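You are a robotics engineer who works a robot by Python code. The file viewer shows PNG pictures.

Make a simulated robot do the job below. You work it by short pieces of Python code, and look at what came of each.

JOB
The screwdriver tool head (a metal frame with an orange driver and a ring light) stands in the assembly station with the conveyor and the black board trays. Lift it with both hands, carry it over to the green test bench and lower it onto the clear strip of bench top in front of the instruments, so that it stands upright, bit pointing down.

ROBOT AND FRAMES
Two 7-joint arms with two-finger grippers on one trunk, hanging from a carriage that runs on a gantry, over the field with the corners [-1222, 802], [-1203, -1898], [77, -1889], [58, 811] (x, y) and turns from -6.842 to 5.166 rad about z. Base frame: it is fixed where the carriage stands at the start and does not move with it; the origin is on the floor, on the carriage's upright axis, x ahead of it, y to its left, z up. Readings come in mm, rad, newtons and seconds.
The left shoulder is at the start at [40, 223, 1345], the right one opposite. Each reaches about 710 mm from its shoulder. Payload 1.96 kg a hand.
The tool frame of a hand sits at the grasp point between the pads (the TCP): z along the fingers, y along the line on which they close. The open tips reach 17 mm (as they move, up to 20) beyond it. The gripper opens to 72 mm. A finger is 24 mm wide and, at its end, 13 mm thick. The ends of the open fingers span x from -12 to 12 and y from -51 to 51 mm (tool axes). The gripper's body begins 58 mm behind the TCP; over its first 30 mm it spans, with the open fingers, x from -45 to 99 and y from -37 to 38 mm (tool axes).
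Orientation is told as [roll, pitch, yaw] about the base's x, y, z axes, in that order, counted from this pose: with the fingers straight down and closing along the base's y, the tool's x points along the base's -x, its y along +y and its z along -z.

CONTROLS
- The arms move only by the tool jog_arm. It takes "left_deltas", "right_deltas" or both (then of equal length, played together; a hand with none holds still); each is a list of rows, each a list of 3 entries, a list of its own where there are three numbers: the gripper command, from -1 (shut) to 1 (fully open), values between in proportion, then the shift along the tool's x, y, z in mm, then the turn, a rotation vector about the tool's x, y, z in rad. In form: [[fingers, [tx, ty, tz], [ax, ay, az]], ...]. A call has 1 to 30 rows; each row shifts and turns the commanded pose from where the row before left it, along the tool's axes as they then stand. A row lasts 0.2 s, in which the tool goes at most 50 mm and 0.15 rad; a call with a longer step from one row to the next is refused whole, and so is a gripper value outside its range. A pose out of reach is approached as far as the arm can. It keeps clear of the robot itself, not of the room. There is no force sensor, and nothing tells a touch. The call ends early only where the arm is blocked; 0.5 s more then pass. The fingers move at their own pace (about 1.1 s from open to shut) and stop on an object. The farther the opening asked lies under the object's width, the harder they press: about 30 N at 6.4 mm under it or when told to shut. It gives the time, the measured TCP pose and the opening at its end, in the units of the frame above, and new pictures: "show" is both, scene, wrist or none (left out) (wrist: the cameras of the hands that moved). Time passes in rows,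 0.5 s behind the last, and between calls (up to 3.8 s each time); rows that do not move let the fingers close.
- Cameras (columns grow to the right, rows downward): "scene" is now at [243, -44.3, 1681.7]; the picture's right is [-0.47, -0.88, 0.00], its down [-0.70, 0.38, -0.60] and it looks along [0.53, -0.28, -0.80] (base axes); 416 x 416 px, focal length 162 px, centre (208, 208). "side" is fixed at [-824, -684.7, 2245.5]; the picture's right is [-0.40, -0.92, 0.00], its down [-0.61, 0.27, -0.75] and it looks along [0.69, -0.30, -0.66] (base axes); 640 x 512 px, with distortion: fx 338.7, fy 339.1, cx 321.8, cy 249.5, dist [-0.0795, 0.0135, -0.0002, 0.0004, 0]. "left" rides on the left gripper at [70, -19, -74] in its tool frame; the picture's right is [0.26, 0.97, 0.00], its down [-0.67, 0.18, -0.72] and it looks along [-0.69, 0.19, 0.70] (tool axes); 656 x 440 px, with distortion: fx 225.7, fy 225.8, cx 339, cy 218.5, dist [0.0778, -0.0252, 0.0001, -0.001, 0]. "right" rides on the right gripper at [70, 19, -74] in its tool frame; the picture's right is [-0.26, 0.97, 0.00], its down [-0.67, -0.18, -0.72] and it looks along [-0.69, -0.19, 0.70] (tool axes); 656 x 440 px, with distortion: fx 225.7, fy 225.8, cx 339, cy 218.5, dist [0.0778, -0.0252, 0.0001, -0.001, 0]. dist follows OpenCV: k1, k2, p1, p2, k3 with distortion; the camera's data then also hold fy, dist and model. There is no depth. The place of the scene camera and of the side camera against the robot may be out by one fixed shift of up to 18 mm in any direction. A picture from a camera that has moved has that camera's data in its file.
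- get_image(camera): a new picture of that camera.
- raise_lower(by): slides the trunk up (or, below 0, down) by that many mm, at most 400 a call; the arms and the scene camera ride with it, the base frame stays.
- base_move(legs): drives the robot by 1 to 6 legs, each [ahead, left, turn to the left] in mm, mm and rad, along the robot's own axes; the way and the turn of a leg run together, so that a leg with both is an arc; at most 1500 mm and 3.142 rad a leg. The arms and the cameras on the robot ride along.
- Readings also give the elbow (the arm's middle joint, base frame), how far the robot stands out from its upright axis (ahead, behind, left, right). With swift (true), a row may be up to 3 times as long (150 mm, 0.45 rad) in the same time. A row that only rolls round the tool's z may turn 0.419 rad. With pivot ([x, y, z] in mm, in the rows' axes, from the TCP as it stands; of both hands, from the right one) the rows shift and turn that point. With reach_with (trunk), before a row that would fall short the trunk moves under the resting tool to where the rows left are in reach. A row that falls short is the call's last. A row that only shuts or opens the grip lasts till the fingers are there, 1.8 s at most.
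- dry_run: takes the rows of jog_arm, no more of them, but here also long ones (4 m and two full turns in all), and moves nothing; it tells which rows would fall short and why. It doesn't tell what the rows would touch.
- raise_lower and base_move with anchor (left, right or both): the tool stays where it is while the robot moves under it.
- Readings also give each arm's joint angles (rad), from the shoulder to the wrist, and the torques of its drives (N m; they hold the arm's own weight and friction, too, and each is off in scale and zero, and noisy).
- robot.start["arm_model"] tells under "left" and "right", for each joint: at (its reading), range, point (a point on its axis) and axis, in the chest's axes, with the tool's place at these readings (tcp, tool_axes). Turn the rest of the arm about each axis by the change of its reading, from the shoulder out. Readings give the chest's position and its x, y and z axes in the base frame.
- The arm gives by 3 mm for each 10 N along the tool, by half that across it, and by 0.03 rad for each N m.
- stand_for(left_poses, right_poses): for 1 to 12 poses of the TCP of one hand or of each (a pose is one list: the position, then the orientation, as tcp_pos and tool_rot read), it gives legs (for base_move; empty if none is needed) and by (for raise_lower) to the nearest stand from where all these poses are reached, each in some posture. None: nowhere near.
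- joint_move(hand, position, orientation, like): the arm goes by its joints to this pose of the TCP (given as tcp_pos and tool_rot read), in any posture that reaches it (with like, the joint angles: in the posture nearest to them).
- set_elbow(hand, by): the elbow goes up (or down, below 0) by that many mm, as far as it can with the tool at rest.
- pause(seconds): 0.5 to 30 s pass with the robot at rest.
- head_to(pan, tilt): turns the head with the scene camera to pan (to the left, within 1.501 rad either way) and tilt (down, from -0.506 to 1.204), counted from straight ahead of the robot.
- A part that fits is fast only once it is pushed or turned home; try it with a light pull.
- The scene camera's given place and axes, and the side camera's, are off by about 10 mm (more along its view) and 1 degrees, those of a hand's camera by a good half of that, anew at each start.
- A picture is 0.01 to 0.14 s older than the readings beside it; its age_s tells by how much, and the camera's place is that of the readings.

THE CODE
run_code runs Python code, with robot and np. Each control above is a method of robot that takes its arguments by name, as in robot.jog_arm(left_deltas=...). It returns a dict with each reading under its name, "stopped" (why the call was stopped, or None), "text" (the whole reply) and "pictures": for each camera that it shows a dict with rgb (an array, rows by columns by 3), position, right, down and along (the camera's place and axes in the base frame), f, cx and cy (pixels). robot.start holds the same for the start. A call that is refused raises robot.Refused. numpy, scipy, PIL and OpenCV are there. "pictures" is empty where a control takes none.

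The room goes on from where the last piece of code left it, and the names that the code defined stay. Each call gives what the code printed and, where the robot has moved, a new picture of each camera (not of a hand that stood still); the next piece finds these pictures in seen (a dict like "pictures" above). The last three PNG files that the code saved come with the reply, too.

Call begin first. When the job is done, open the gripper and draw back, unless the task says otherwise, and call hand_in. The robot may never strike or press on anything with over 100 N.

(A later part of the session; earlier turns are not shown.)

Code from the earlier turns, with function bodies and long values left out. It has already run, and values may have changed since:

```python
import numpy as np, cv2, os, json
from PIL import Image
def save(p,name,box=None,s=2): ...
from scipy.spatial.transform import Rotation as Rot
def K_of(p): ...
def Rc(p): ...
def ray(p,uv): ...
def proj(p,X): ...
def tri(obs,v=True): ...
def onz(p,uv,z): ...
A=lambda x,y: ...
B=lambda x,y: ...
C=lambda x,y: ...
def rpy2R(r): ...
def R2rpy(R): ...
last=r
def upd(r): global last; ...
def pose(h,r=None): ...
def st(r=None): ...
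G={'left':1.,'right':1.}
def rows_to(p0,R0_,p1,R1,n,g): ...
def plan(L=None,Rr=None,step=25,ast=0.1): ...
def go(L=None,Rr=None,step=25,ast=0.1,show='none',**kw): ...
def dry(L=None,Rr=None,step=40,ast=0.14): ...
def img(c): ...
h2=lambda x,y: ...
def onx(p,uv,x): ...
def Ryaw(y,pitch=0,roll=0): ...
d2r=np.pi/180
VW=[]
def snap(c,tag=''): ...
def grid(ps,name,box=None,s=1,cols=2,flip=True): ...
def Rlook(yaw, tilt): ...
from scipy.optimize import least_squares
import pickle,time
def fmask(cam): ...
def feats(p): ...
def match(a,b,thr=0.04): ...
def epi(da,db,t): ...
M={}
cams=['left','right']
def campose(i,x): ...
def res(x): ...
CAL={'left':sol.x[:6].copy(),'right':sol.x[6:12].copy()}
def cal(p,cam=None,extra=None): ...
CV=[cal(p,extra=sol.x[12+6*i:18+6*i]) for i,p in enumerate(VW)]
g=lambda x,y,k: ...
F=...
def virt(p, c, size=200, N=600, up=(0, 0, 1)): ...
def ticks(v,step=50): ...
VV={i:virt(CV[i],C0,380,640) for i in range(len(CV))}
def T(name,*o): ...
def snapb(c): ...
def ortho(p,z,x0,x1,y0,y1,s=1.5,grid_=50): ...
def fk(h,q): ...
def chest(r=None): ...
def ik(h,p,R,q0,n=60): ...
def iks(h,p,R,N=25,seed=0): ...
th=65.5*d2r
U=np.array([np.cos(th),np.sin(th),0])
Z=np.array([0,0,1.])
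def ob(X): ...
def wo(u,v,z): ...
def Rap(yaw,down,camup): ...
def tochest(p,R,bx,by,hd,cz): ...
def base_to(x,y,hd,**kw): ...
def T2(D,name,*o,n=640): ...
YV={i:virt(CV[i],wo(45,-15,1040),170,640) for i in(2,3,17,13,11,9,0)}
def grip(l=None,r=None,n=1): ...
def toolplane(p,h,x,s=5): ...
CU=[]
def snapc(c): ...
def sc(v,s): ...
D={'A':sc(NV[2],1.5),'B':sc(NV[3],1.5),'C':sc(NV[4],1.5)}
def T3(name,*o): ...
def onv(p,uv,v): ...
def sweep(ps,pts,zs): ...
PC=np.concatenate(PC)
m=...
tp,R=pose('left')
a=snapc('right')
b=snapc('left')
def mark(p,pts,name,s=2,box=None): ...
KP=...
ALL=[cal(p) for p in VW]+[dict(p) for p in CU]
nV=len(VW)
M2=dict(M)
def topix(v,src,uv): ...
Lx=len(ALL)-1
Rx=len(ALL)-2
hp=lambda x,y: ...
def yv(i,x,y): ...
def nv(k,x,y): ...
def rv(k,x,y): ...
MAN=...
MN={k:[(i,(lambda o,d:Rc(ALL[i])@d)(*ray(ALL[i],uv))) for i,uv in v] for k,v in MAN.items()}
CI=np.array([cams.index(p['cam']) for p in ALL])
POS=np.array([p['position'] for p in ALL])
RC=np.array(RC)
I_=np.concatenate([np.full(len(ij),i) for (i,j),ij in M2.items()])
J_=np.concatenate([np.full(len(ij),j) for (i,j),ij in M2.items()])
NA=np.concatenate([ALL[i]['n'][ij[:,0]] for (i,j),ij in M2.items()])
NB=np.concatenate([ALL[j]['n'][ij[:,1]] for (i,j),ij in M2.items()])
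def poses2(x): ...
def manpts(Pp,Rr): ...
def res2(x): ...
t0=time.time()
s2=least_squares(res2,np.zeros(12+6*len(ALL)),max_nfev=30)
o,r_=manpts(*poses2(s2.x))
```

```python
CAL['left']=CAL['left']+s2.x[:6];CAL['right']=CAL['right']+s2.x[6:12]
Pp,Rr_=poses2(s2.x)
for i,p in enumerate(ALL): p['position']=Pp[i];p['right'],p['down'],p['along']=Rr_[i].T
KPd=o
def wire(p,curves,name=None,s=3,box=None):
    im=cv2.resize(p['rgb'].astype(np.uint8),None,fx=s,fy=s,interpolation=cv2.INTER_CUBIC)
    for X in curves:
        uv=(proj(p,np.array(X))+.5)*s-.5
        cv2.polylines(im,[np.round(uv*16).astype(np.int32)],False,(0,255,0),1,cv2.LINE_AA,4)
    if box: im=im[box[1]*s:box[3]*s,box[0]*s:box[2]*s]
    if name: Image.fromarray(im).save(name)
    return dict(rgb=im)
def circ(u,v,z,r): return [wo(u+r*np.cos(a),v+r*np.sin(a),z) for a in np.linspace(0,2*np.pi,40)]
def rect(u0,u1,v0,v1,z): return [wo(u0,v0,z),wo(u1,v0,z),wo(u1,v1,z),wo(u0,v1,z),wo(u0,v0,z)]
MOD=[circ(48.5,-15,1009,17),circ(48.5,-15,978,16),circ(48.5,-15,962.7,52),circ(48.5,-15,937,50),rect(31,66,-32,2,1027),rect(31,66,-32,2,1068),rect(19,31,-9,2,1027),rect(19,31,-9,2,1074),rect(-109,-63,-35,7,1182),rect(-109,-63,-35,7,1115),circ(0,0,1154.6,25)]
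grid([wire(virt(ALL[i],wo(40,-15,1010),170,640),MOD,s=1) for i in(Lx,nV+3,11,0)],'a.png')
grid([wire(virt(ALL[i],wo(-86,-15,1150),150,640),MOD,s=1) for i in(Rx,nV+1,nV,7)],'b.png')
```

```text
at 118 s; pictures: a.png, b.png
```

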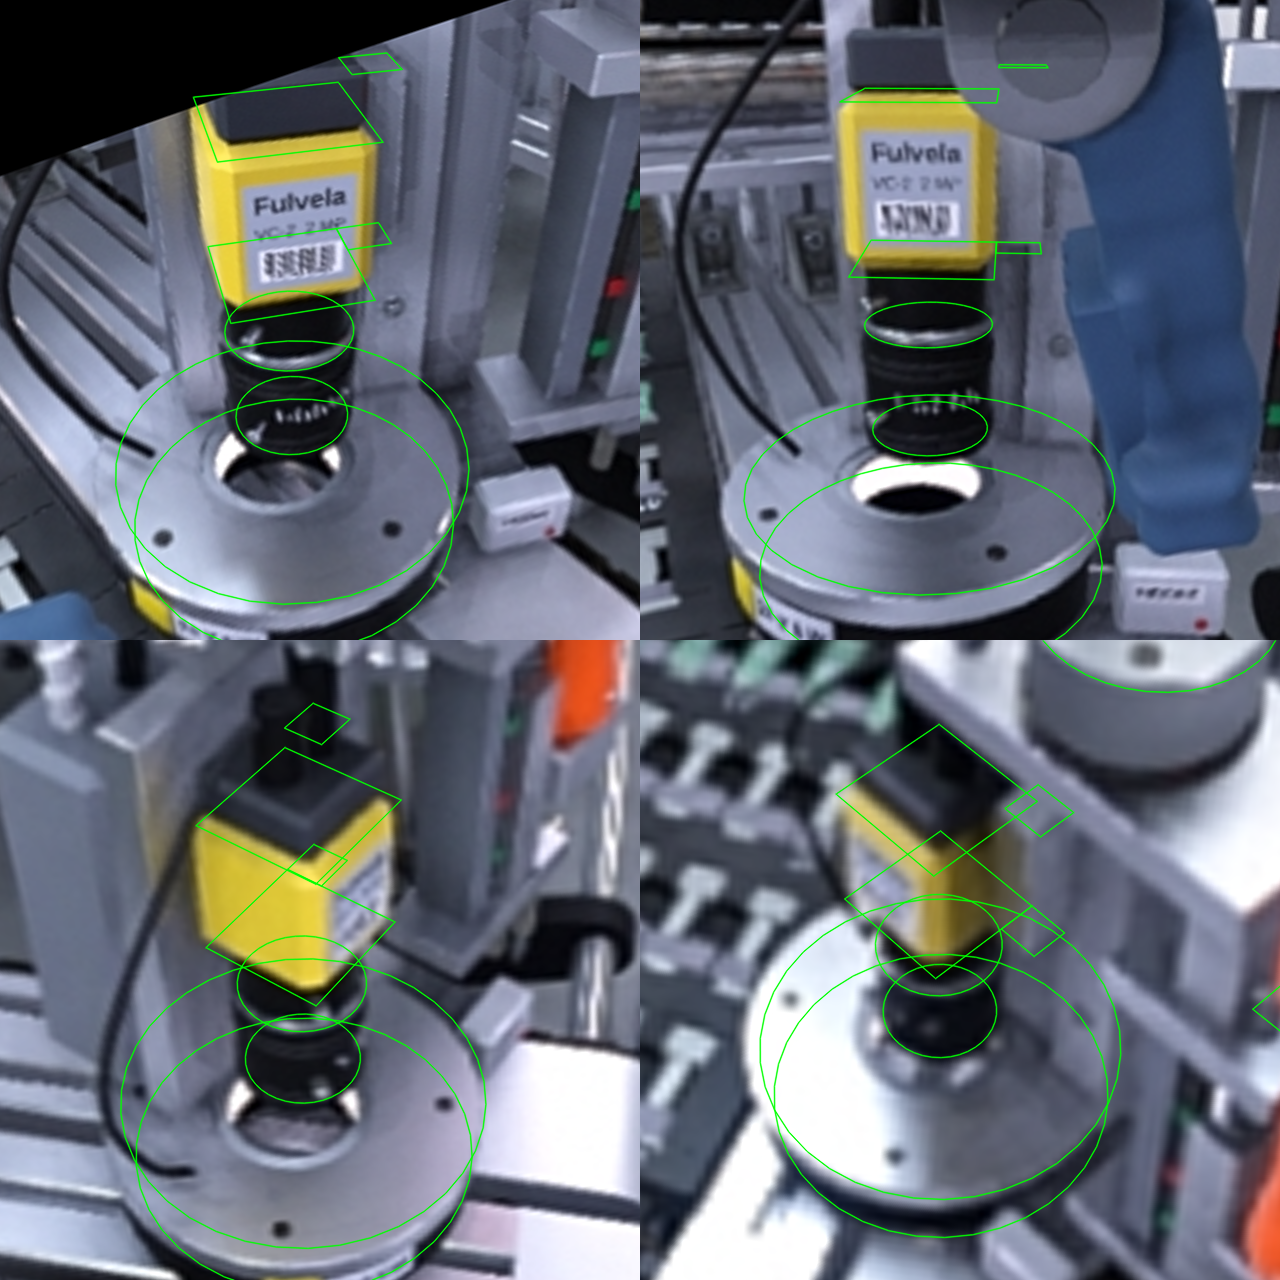

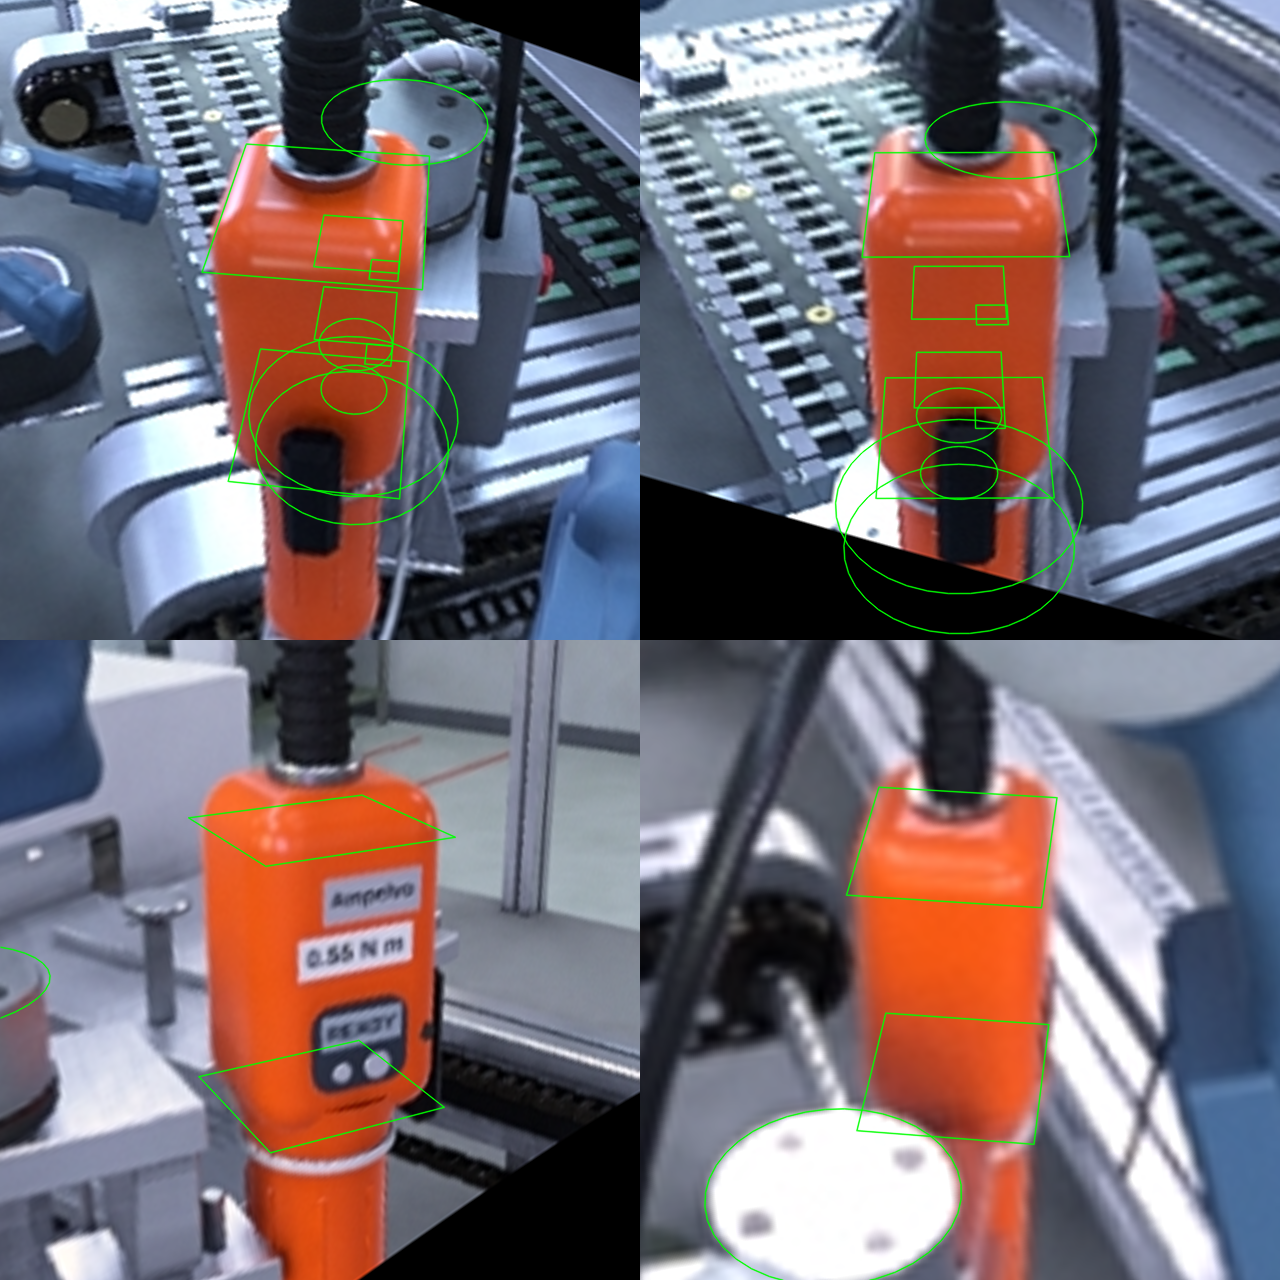

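```python
phi=8*d2r
RLg=Rap(th-np.pi/2-phi,20*d2r,1);RRg=Rap(th,20*d2r,1)
pLg=wo(49.1,-19.3,1000);pRg=wo(-77,-14.5,1161)
print(ob(pLg+RLg[:,2]*4.6))
grip(l=0.5)
L=(pLg-35*RLg[:,2],RLg);Rr=(pRg-45*RRg[:,2],RRg)
dry(L=(pLg,RLg),Rr=(pRg,RRg))
go(L=L,Rr=Rr,step=10);upd(robot.pause(seconds=0.5));st()
for h in('left','right'):print(h,ob(pose(h)[0]))
a=snapc('right');b=snapc('left')
grid([wire(b,MOD,s=3,box=(190,0,480,300)),wire(a,MOD[8:],s=3,box=(210,0,500,300))],'a.png')
```

```text
[ 48.5  -15.02 998.43]
every row is in reach
left [468.7, -327.1, 1010.8] [0.006, 1.223, 2.587] w 53.5 el [181.0, -63.9, 1213.3] 
   q [1.318, 0.34, 1.089, 1.204, -0.25, 0.38, 1.681] 
   tq [14.8, -0.46, 7.3, 0.25, -1.87, 0.15, 0.07]
right [433.4, -499.3, 1176.1] [0.0, 1.223, -1.999] w 72.0 el [114.7, -728.3, 1315.8] 
   q [1.759, 0.744, 1.035, 1.283, -0.101, -0.675, 1.611] 
   tq [14.03, -0.92, 6.97, -1.02, -1.69, -0.01, -0.08]
base [-114.8, -339.7, -0.041] chest [-114.7, -338.9, 1288.9] out [623.0, 94.0, 361.0, 452.0] t 121.4
left [  53.45  -53.48 1010.8 ]
right [-117.88  -14.19 1176.1 ]
code33:10: RuntimeWarning: invalid value encountered in cast
  cv2.polylines(im,[np.round(uv*16).astype(np.int32)],False,(0,255,0),1,cv2.LINE_AA,4)
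at 121 s; pictures: scene, right, left, side, a.png
```

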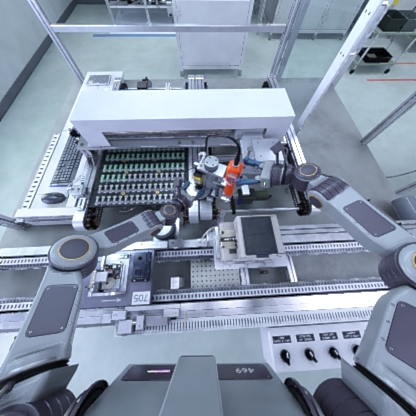

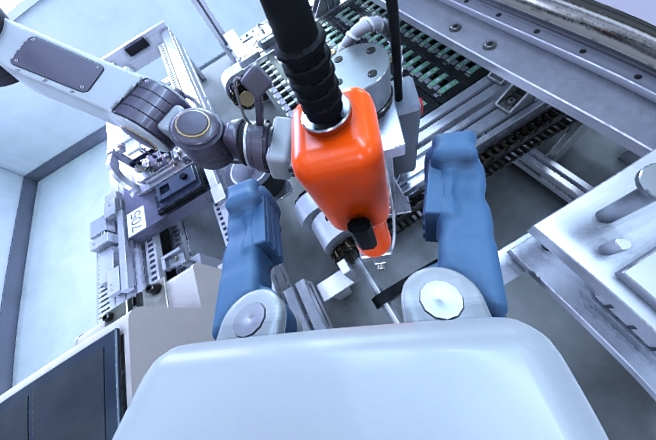

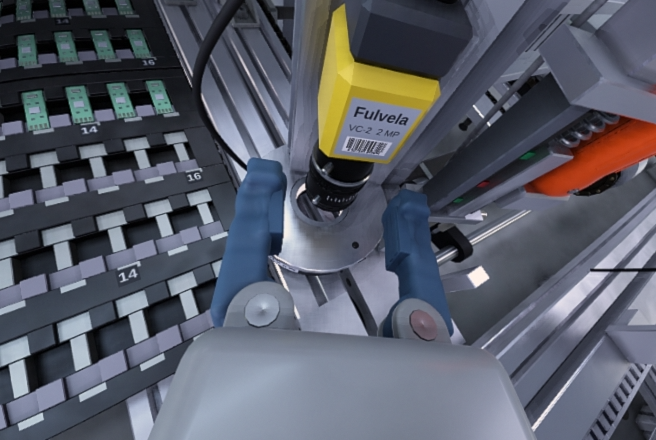

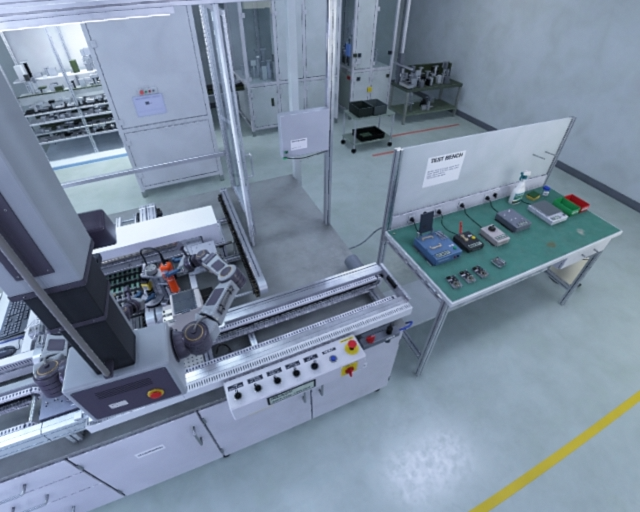

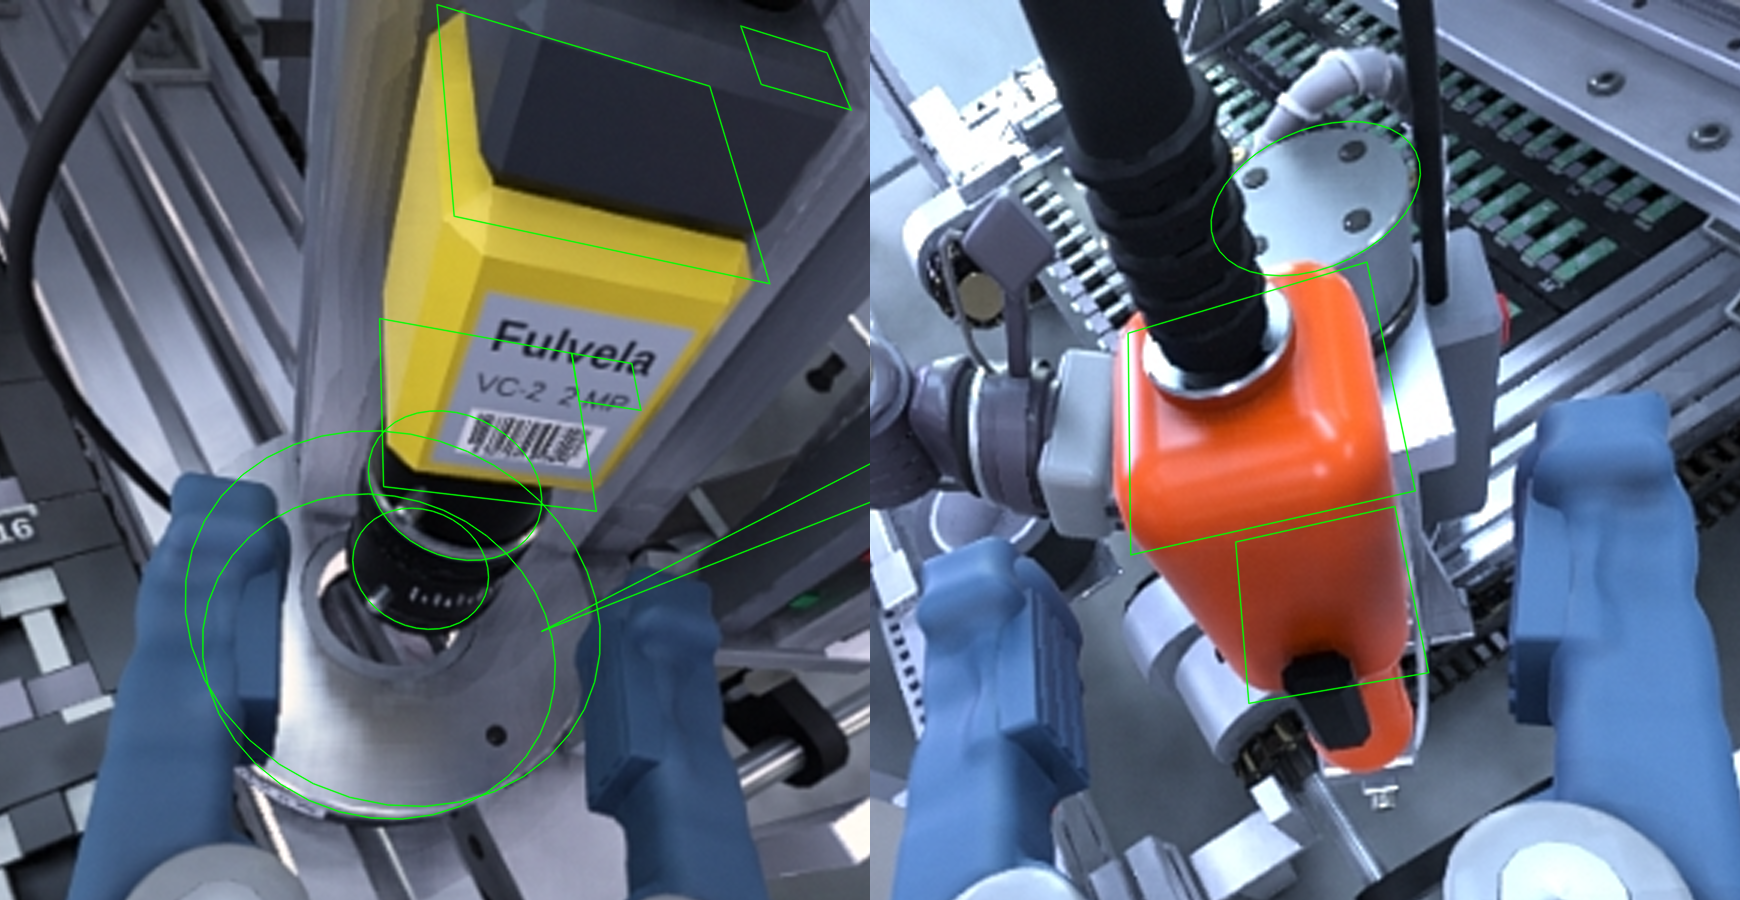

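```python
pLg=wo(49.5,-19.3,1000)
go(L=(pLg,RLg),Rr=(pRg,RRg),step=5);upd(robot.pause(seconds=0.5));st()
for h in('left','right'):print(h,ob(pose(h)[0]))
a=snapc('right');b=snapc('left')
grid([wire(b,MOD[:2],s=3,box=(190,30,480,330)),wire(a,MOD[10:],s=3,box=(210,30,500,330))],'a.png')
TQ0={h:np.mean([robot.pause(seconds=0.5)[h+'_joint torques'] for k in range(4)],0) for h in('left','right')};print(TQ0)
```

```text
left [500.1, -345.4, 999.5] [-0.012, 1.217, 2.558] w 53.5 el [178.4, -110.6, 1196.1] 
   q [1.255, 0.166, 1.114, 0.866, -0.209, 0.225, 1.726] 
   tq [15.3, -0.74, 6.14, -0.26, -1.92, 0.18, 0.08]
right [449.3, -463.3, 1161.1] [0.0, 1.223, -1.999] w 72.0 el [134.7, -704.0, 1301.2] 
   q [1.689, 0.618, 1.066, 1.185, -0.119, -0.635, 1.628] 
   tq [14.69, -0.36, 6.91, -0.88, -1.72, 0.0, -0.06]
base [-114.8, -339.7, -0.041] chest [-114.7, -338.9, 1288.9] out [655.0, 94.0, 316.0, 426.0] t 124.3
left [ 49.82 -17.32 999.5 ]
right [ -78.53  -14.65 1161.1 ]
{'left': array([15.45, -1.12,  6.29, -0.46, -1.89,  0.18,  0.08]), 'right': array([14.52, -0.71,  6.81, -1.01, -1.74, -0.  , -0.08])}
at 128 s; pictures: scene, right, left, side, a.png
```

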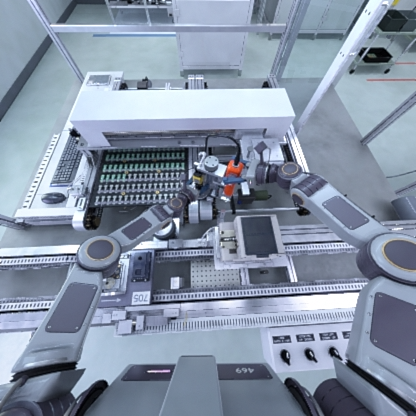

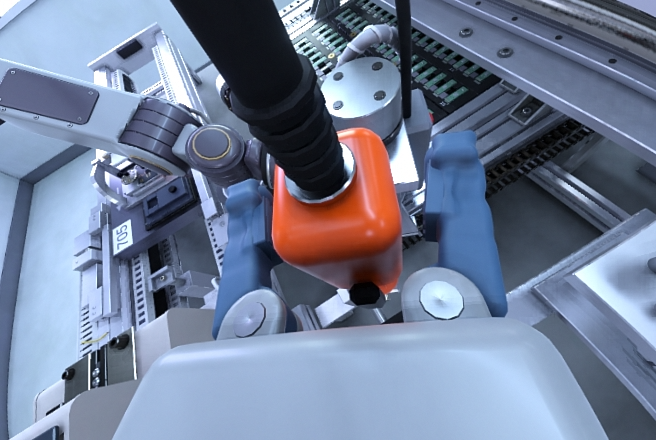

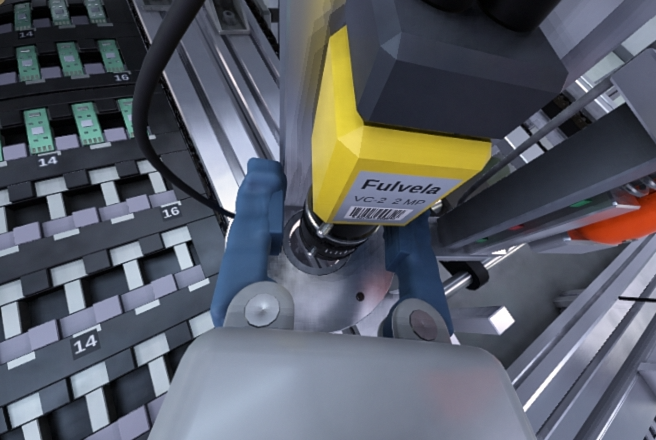

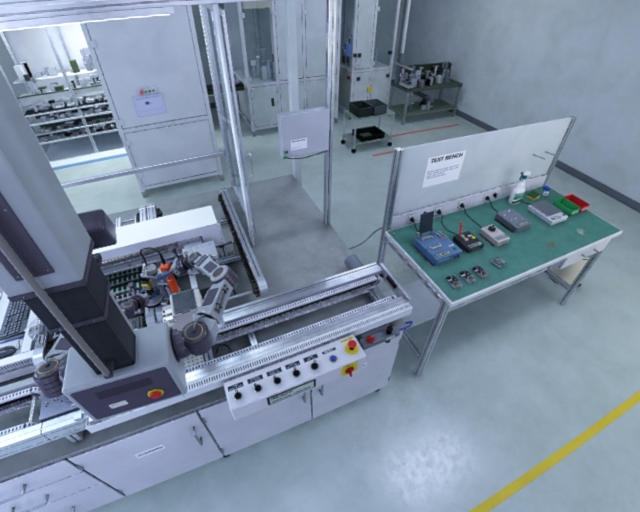

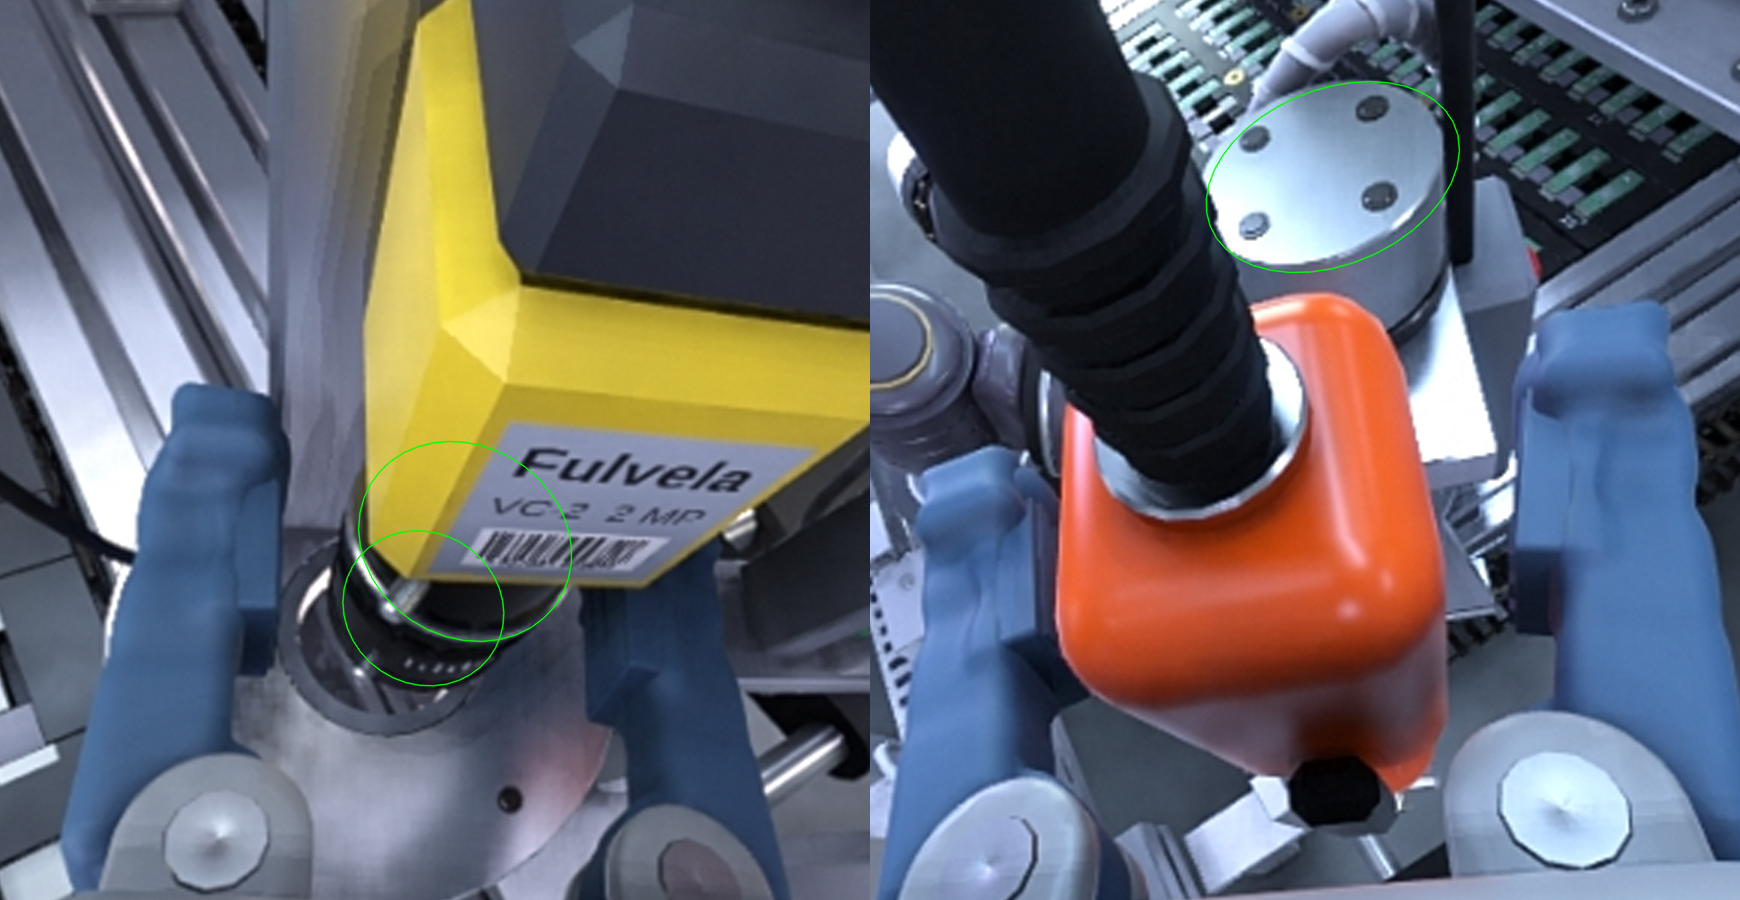

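```python
grip(l=0.12,r=0.33);st()
z3=[0,0,0]
upd(robot.jog_arm(left_deltas=[[g_,z3,z3] for g_ in(0.02,-0.07,-0.16,-0.3,-1,-1)],right_deltas=[[g_,z3,z3] for g_ in(0.23,0.14,0.05,-0.1,-1,-1)]))
G['left']=G['right']=-1.
upd(robot.pause(seconds=0.7));st()
for h in('left','right'):print(h,ob(pose(h)[0]))
GR={h:snapc(h) for h in('left','right')};GP={h:pose(h) for h in GR}
def tq(n=4):
    rs=[upd(robot.pause(seconds=0.5)) for k in range(n)]
    return {h:np.mean([r[h+'_joint torques'] for r in rs],0) for h in('left','right')}
TQ1=tq();print(TQ1)
```

```text
left [500.0, -345.3, 999.5] [-0.011, 1.219, 2.558] w 39.7 el [178.4, -110.6, 1196.1] 
   q [1.255, 0.166, 1.114, 0.867, -0.209, 0.227, 1.726] 
   tq [15.3, -1.12, 6.08, -0.55, -1.88, 0.19, 0.03]
right [449.3, -463.4, 1161.0] [0.0, 1.223, -1.999] w 48.0 el [134.7, -704.0, 1301.2] 
   q [1.689, 0.618, 1.066, 1.185, -0.119, -0.635, 1.628] 
   tq [14.54, -0.6, 6.84, -1.07, -1.74, 0.01, -0.07]
base [-114.8, -339.7, -0.041] chest [-114.7, -338.8, 1288.9] out [652.0, 94.0, 316.0, 426.0] t 129.2
left [499.9, -345.7, 999.4] [-0.011, 1.219, 2.556] w 31.5 el [178.4, -110.6, 1196.1] 
   q [1.255, 0.166, 1.114, 0.866, -0.209, 0.223, 1.726] 
   tq [15.56, -1.03, 6.19, -0.62, -1.86, 0.26, 0.08]
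right [449.2, -463.3, 1161.0] [0.0, 1.223, -1.997] w 42.1 el [134.7, -704.0, 1301.2] 
   q [1.689, 0.618, 1.066, 1.187, -0.119, -0.635, 1.628] 
   tq [14.47, -0.68, 6.68, -1.09, -1.68, 0.02, -0.08]
base [-114.8, -339.7, -0.041] chest [-114.7, -338.9, 1288.9] out [650.0, 94.0, 316.0, 426.0] t 132.2
left [ 49.47 -17.38 999.4 ]
right [ -78.57  -14.74 1161.  ]
{'left': array([15.33, -0.91,  6.32, -0.69, -1.9 ,  0.27,  0.07]), 'right': array([14.54, -0.58,  6.81, -0.97, -1.69,  0.  , -0.06])}
at 134 s; pictures: scene, right, left, side
```

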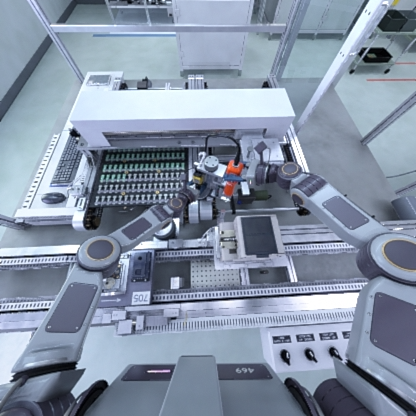

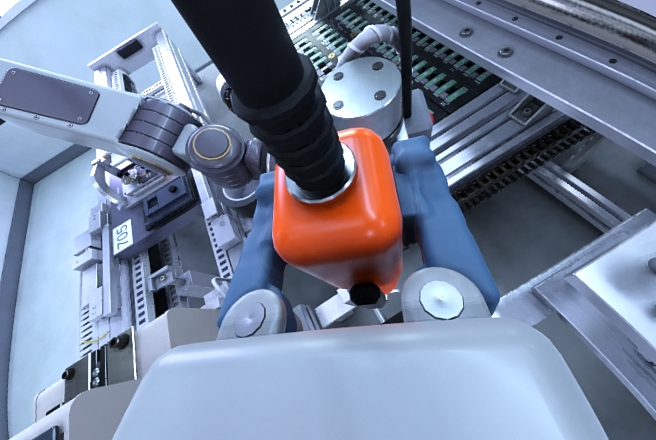

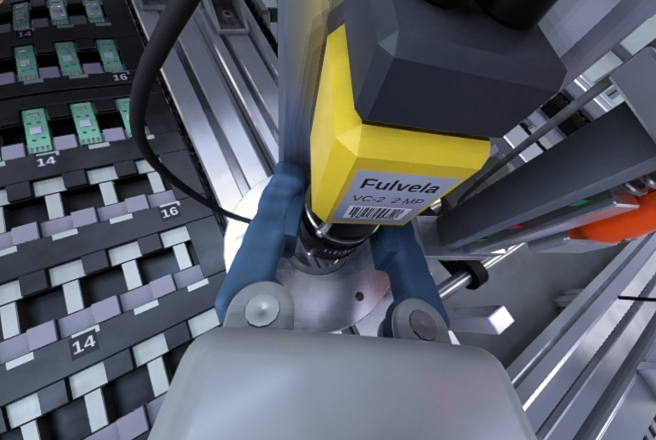

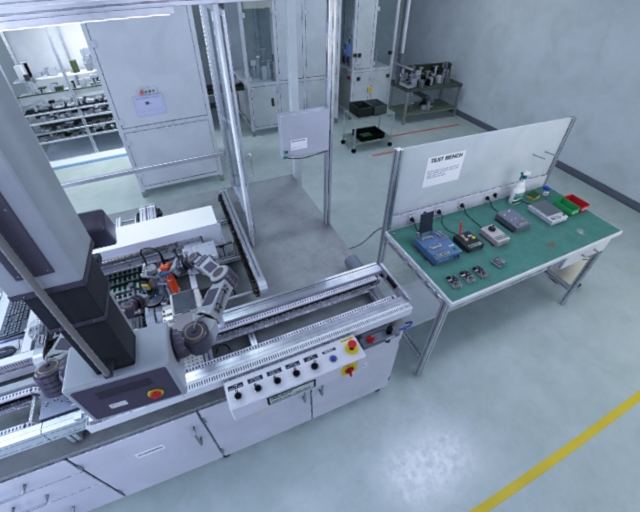

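```python
def shift(dl,dr=None,n=5,show='none'):
    dr=dl if dr is None else dr;d={}
    for h,x in(('left',dl),('right',dr)):
        R=pose(h)[1];d[h+'_deltas']=[[G[h],[float(y) for y in R.T@np.array(x,float)/n],z3]]*n
    return upd(robot.jog_arm(**d,show=show))
def wrench(h,dt):
    P_,R_,pts,axs=fk(h,last[h+'_joint angles']);J=np.r_[np.cross(axs,(P_-pts)/1000).T,axs.T]
    A_=J.T;w=np.array([.3,.3,.25,.25,.1,.08,.08]);pr=np.array([20,20,40,1,1,1.])
    x=np.linalg.lstsq(np.r_[A_/w[:,None],np.diag(1/pr)],np.r_[dt/w,np.zeros(6)],rcond=None)[0];return x
def loads(n=3):
    t=tq(n)
    W={h:wrench(h,t[h]-TQ0[h]) for h in t}
    print('  L',W['left'],' R',W['right'],' sumFz %.1f'%(W['left'][2]+W['right'][2]));return W
shift([0,0,16],[0,0,17],8);st();loads()
def slip(h,name=None):
    p=snapc(h);a=cv2.cvtColor(GR[h]['rgb'].astype(np.uint8),cv2.COLOR_RGB2GRAY);b=cv2.cvtColor(p['rgb'].astype(np.uint8),cv2.COLOR_RGB2GRAY)
    pts={'left':[(400,187),(375,213),(362,130),(361,297),(487,228),(548,208)],'right':[(378,66),(381,95),(338,76),(320,198),(366,293),(383,218)]}[h];out=[]
    for x,y in pts:
        t=a[y-10:y+11,x-10:x+11];y0,x0=max(0,y-40),max(0,x-40);m=cv2.matchTemplate(b[y0:y+41,x0:x+41],t,cv2.TM_CCOEFF_NORMED);_,mx,_,l=cv2.minMaxLoc(m)
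        out.append((l[0]+x0+10-x,l[1]+y0+10-y,round(mx,2)))
    print(h,out);return p
slip('left');slip('right')
for h in('left','right'):print(h,ob(pose(h)[0]))
```

```text
left [498.5, -345.5, 1015.2] [-0.002, 1.215, 2.568] w 31.1 el [181.8, -97.9, 1205.9] 
   q [1.306, 0.206, 1.126, 0.96, -0.169, 0.26, 1.731] 
   tq [21.15, -1.87, 9.47, -1.18, -3.99, 0.48, 0.1]
right [449.5, -463.1, 1177.8] [-0.024, 1.216, -2.018] w 42.1 el [135.7, -706.1, 1312.6] 
   q [1.73, 0.618, 1.072, 1.185, -0.091, -0.658, 1.653] 
   tq [19.41, -0.19, 10.94, -2.97, -3.83, 0.61, -0.46]
base [-114.8, -339.7, -0.041] chest [-115.4, -338.7, 1288.2] out [647.0, 94.0, 326.0, 425.0] t 137.5
  L [-2.18  1.6  10.19 -0.1   0.02 -0.03]  R [ 3.81 -1.12  8.65  0.12 -0.46  0.19]  sumFz 18.8
left [(-1, 1, 0.97), (-1, 1, 0.88), (-2, 1, 0.99), (0, 1, 0.98), (1, -1, 0.98), (-5, 1, 0.99)]
right [(0, 0, 0.92), (0, 0, 0.99), (0, 0, 0.92), (0, 0, 0.99), (0, 0, 0.96), (0, 0, 0.99)]
left [  48.84  -18.74 1015.  ]
right [ -78.45  -14.25 1177.6 ]
at 139 s; pictures: scene, right, left, side
```

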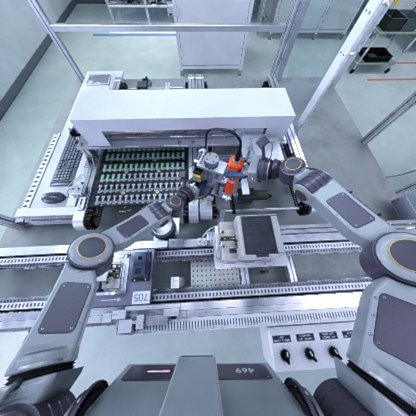

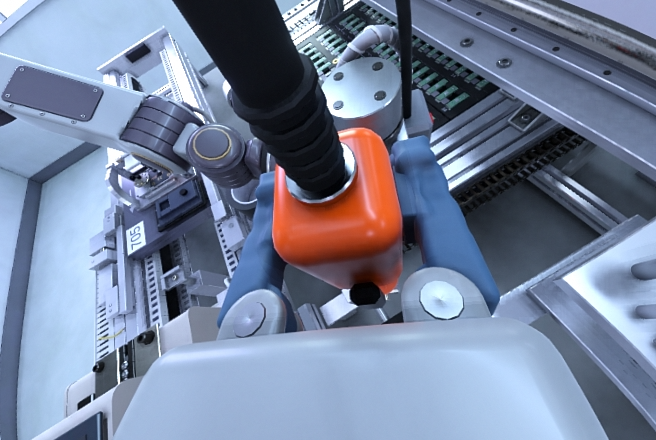

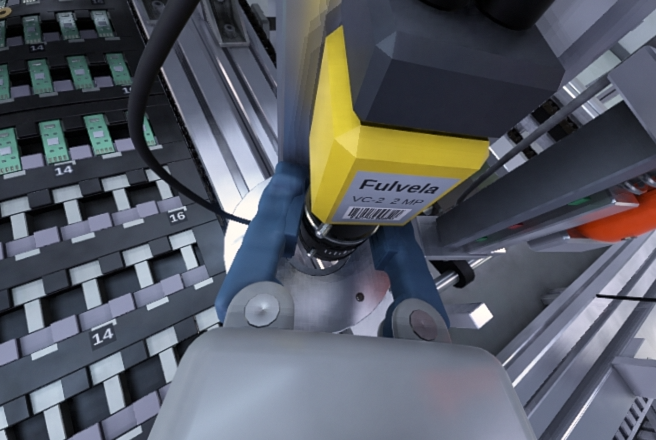

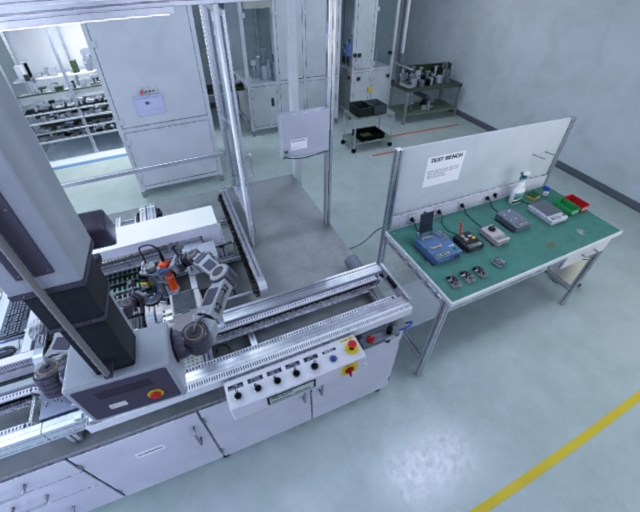

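```python
upd(robot.pause(seconds=6));slip('left');slip('right')
upd(robot.raise_lower(by=60));slip('left');slip('right')
upd(robot.raise_lower(by=160));slip('left');slip('right');st();loads(2)
def objpose():
    # object pose from the right hand (rigid grasp)
    p0,R0_=GP['right'];p,R=pose('right');dR=R@R0_.T
    return lambda X: p+dR@(np.array(X)-p0),dR
f,dR=objpose();print('bit',f(wo(-86,-14,901)),'ring',f(wo(48.5,-15,937)),'rot',Rot.from_matrix(dR).as_rotvec()*57.3)
```

```text
left [(0, 0, 0.95), (0, 0, 0.87), (-1, 1, 1.0), (1, 1, 0.98), (1, -1, 0.98), (-3, 0, 0.99)]
right [(0, 0, 0.91), (0, 0, 0.98), (0, 0, 0.91), (-1, 0, 0.98), (0, 0, 0.95), (0, 0, 1.0)]
left [(0, 0, 0.97), (0, 0, 0.87), (-1, 1, 1.0), (1, 1, 0.98), (1, -1, 0.98), (-1, -1, 0.99)]
right [(0, 1, 0.92), (0, 0, 0.95), (0, 1, 0.79), (-1, 0, 0.97), (0, 0, 0.93), (0, 0, 0.98)]
left [(0, 0, 0.97), (0, 0, 0.91), (-1, 1, 0.99), (1, 1, 0.97), (1, -1, 0.97), (6, -4, 0.99)]
right [(3, 30, 0.69), (0, 1, 0.92), (24, -12, 0.62), (2, -1, 0.94), (0, 0, 0.89), (2, 0, 0.97)]
left [497.3, -346.1, 1235.5] [0.007, 1.213, 2.572] w 31.1 el [184.3, -99.2, 1425.1] 
   q [1.306, 0.209, 1.126, 0.962, -0.171, 0.255, 1.731] 
   tq [20.04, 0.35, 8.62, -1.3, -3.26, 0.67, 0.08]
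right [450.0, -463.7, 1397.0] [-0.026, 1.217, -2.017] w 42.1 el [136.3, -701.6, 1532.7] 
   q [1.733, 0.613, 1.061, 1.18, -0.105, -0.661, 1.663] 
   tq [21.46, 1.15, 11.56, -3.57, -4.1, 0.78, -0.49]
base [-114.8, -339.7, -0.041] chest [-115.5, -338.3, 1507.7] out [647.0, 94.0, 327.0, 424.0] t 149.0
  L [-3.55  3.57  9.63  0.16  0.16  0.16]  R [ 3.19 -2.53 11.23  0.02 -0.4   0.19]  sumFz 20.9
bit [ 444.98 -470.88 1137.34] ring [ 499.66 -347.81 1172.69] rot [-0.04  0.58  0.25]
at 150 s; pictures: scene, right, left, side
```

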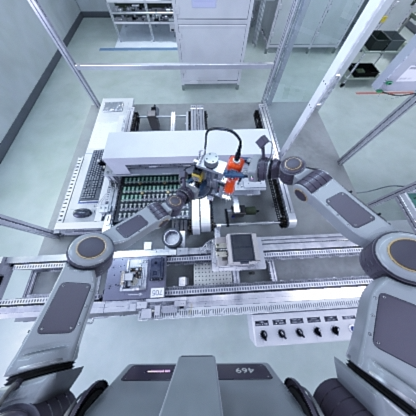

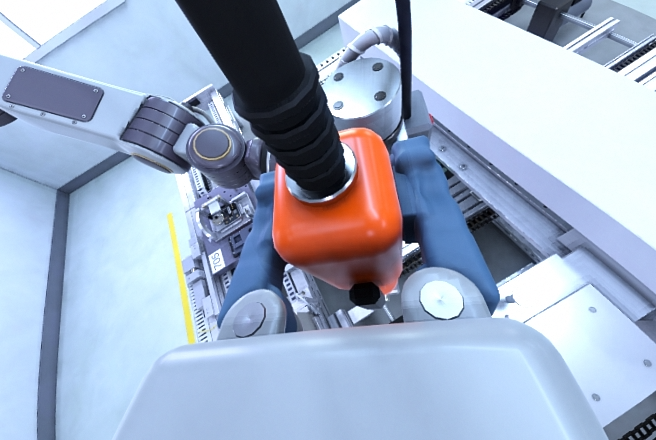

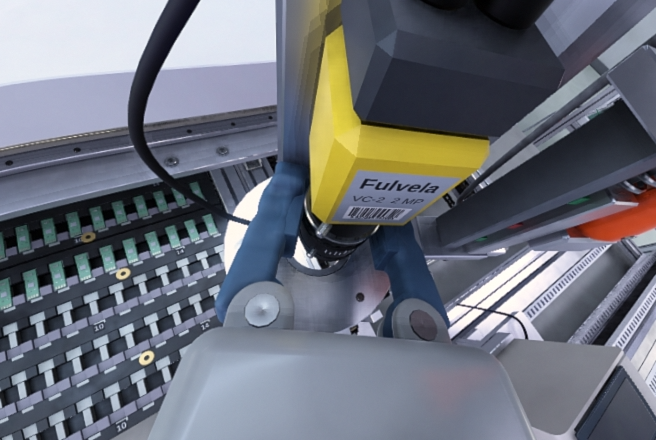

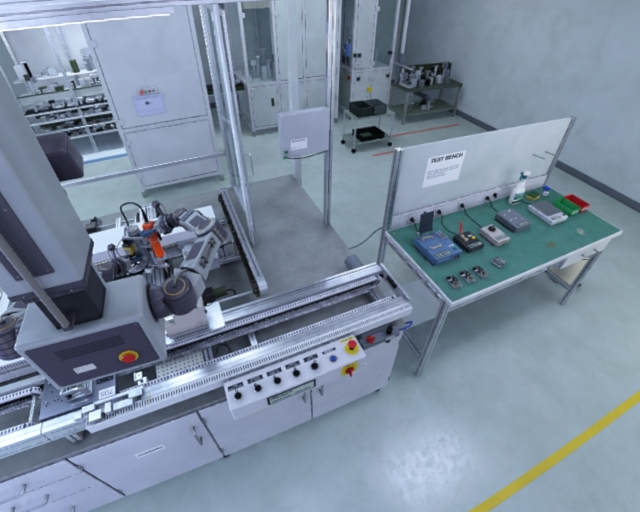

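```python
base_to(-150,-700,last['robot x, y, heading'][2]);slip('left');slip('right');print(last['left_width'],last['right_width'])
if abs(last['left_width']-31.1)<1 and abs(last['right_width']-42.1)<1:
    base_to(-150,-1200,last['robot x, y, heading'][2]);slip('left');slip('right')
st();f,dR=objpose();print('bit',f(wo(-86,-14,901)),'ring',f(wo(48.5,-15,937)),'rot',Rot.from_matrix(dR).as_rotvec()*57.3)
```

```text
left [(0, 0, 0.97), (0, 0, 0.88), (-1, 1, 0.99), (1, 1, 0.93), (1, -1, 0.95), (7, -4, 0.96)]
right [(0, 1, 0.8), (-1, 1, 0.68), (1, 1, 0.82), (2, -1, 0.95), (0, 0, 0.91), (0, -8, 0.84)]
31.1 42.1
left [(0, 0, 0.96), (-1, 1, 0.84), (-1, 1, 0.99), (1, 1, 0.93), (1, -1, 0.97), (2, -2, 0.98)]
right [(1, 1, 0.65), (-1, 1, 0.53), (1, 2, 0.79), (1, -1, 0.96), (0, 0, 0.8), (8, 4, 0.81)]
left [461.6, -1202.7, 1235.2] [0.004, 1.213, 2.566] w 31.1 el [149.3, -955.4, 1427.2] 
   q [1.307, 0.209, 1.126, 0.963, -0.171, 0.257, 1.731] 
   tq [21.66, -1.88, 10.17, -1.34, -4.28, 0.57, 0.11]
right [411.7, -1319.2, 1397.4] [-0.023, 1.219, -2.017] w 42.1 el [99.4, -1556.6, 1530.5] 
   q [1.733, 0.614, 1.061, 1.183, -0.105, -0.658, 1.663] 
   tq [19.33, -0.07, 10.05, -1.86, -3.36, 0.2, -0.33]
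base [-154.7, -1194.3, -0.047] chest [-152.7, -1193.4, 1508.9] out [647.0, 94.0, 327.0, 425.0] t 155.7
bit [  407.01 -1326.35  1137.43] ring [  461.99 -1203.45  1172.91] rot [-0.02  0.51  0.09]
at 156 s; pictures: scene, right, left, side
```

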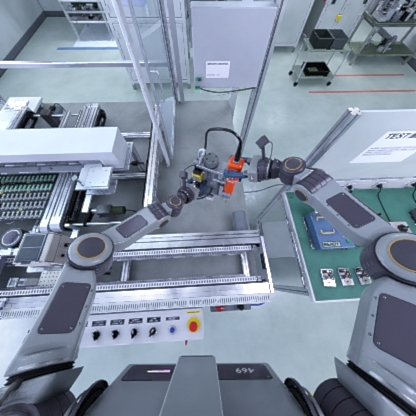

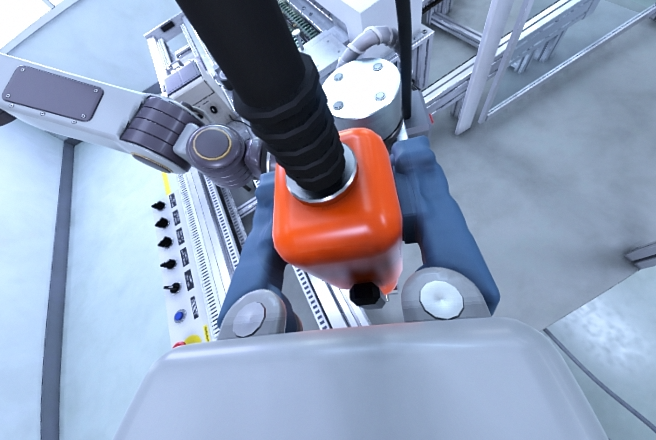

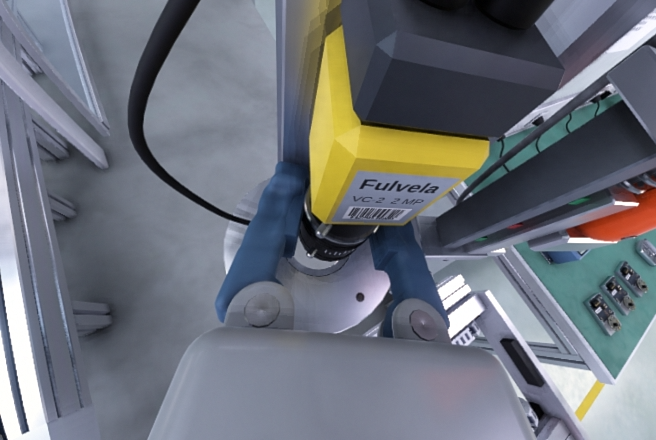

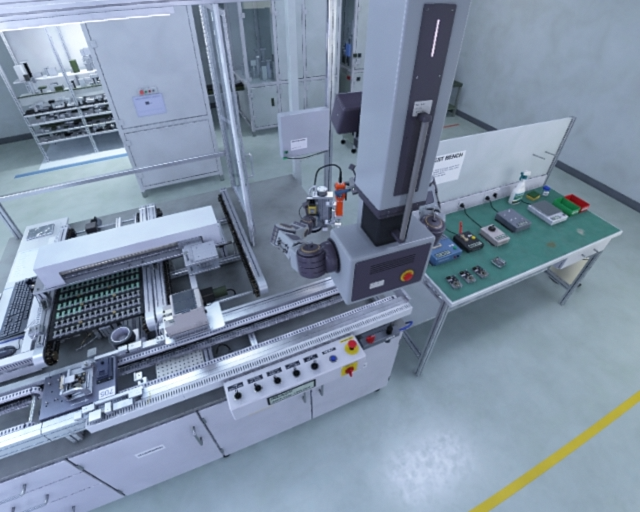

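```python
hd=last['robot x, y, heading'][2];dt=(-1.40-hd)/3
for k in range(3):
    upd(robot.base_move(legs=[[0,0,float(dt)]]));print(last['left_width'],last['right_width'])
slip('left');slip('right')
base_to(-30,-1560,last['robot x, y, heading'][2])
base_to(-5,-1880,last['robot x, y, heading'][2]);slip('left');slip('right')
def rep():
    f,dR=objpose();zz=dR@Z;uu=dR@U
    print('bit',f(wo(-86,-14,901)),'ring',f(wo(48.5,-15,937)),'flange',f(wo(0,0,1154.6)),'tilt(u,v)',np.degrees(zz@np.array([uu[0],uu[1],0])),np.degrees(zz@np.array([uu[1],-uu[0],0])),'theta',np.degrees(np.arctan2(uu[1],uu[0])))
st();rep()
```

```text
31.1 42.1
31.1 42.1
31.1 42.1
left [(0, 1, 0.94), (0, 1, 0.88), (-13, 4, 0.92), (0, 1, 0.93), (1, 0, 0.94), (27, 15, 0.91)]
right [(0, 1, 0.74), (0, 1, 0.73), (1, 1, 0.84), (-1, 0, 0.88), (0, 0, 0.88), (3, -1, 0.76)]
left [(0, 0, 0.96), (-1, 1, 0.82), (-1, 1, 0.88), (0, 1, 0.93), (1, 0, 0.95), (29, 14, 0.92)]
right [(-25, -9, 0.6), (0, 1, 0.79), (0, 1, 0.8), (-7, 26, 0.78), (0, 0, 0.71), (-2, 1, 0.73)]
left [105.2, -2476.7, 1235.7] [0.007, 1.213, 1.21] w 31.1 el [285.5, -2115.8, 1427.4] 
   q [1.307, 0.209, 1.126, 0.969, -0.171, 0.262, 1.731] 
   tq [21.65, -0.76, 9.74, -1.13, -3.99, 0.47, 0.01]
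right [-20.2, -2453.8, 1397.6] [-0.033, 1.219, 2.891] w 42.1 el [-317.9, -2195.7, 1531.5] 
   q [1.733, 0.618, 1.061, 1.189, -0.105, -0.656, 1.663] 
   tq [19.66, -0.36, 10.93, -2.57, -3.84, 0.13, -0.34]
base [-11.9, -1876.7, -1.407] chest [-10.9, -1874.7, 1507.6] out [646.0, 94.0, 327.0, 426.0] t 165.8
bit [  -27.94 -2449.79  1137.64] ring [  103.55 -2478.73  1173.13] flange [   53.22 -2485.33  1390.73] tilt(u,v) 0.2199741113441831 0.6511011368734879 theta -12.660696192440762
at 166 s; pictures: scene, right, left, side
```

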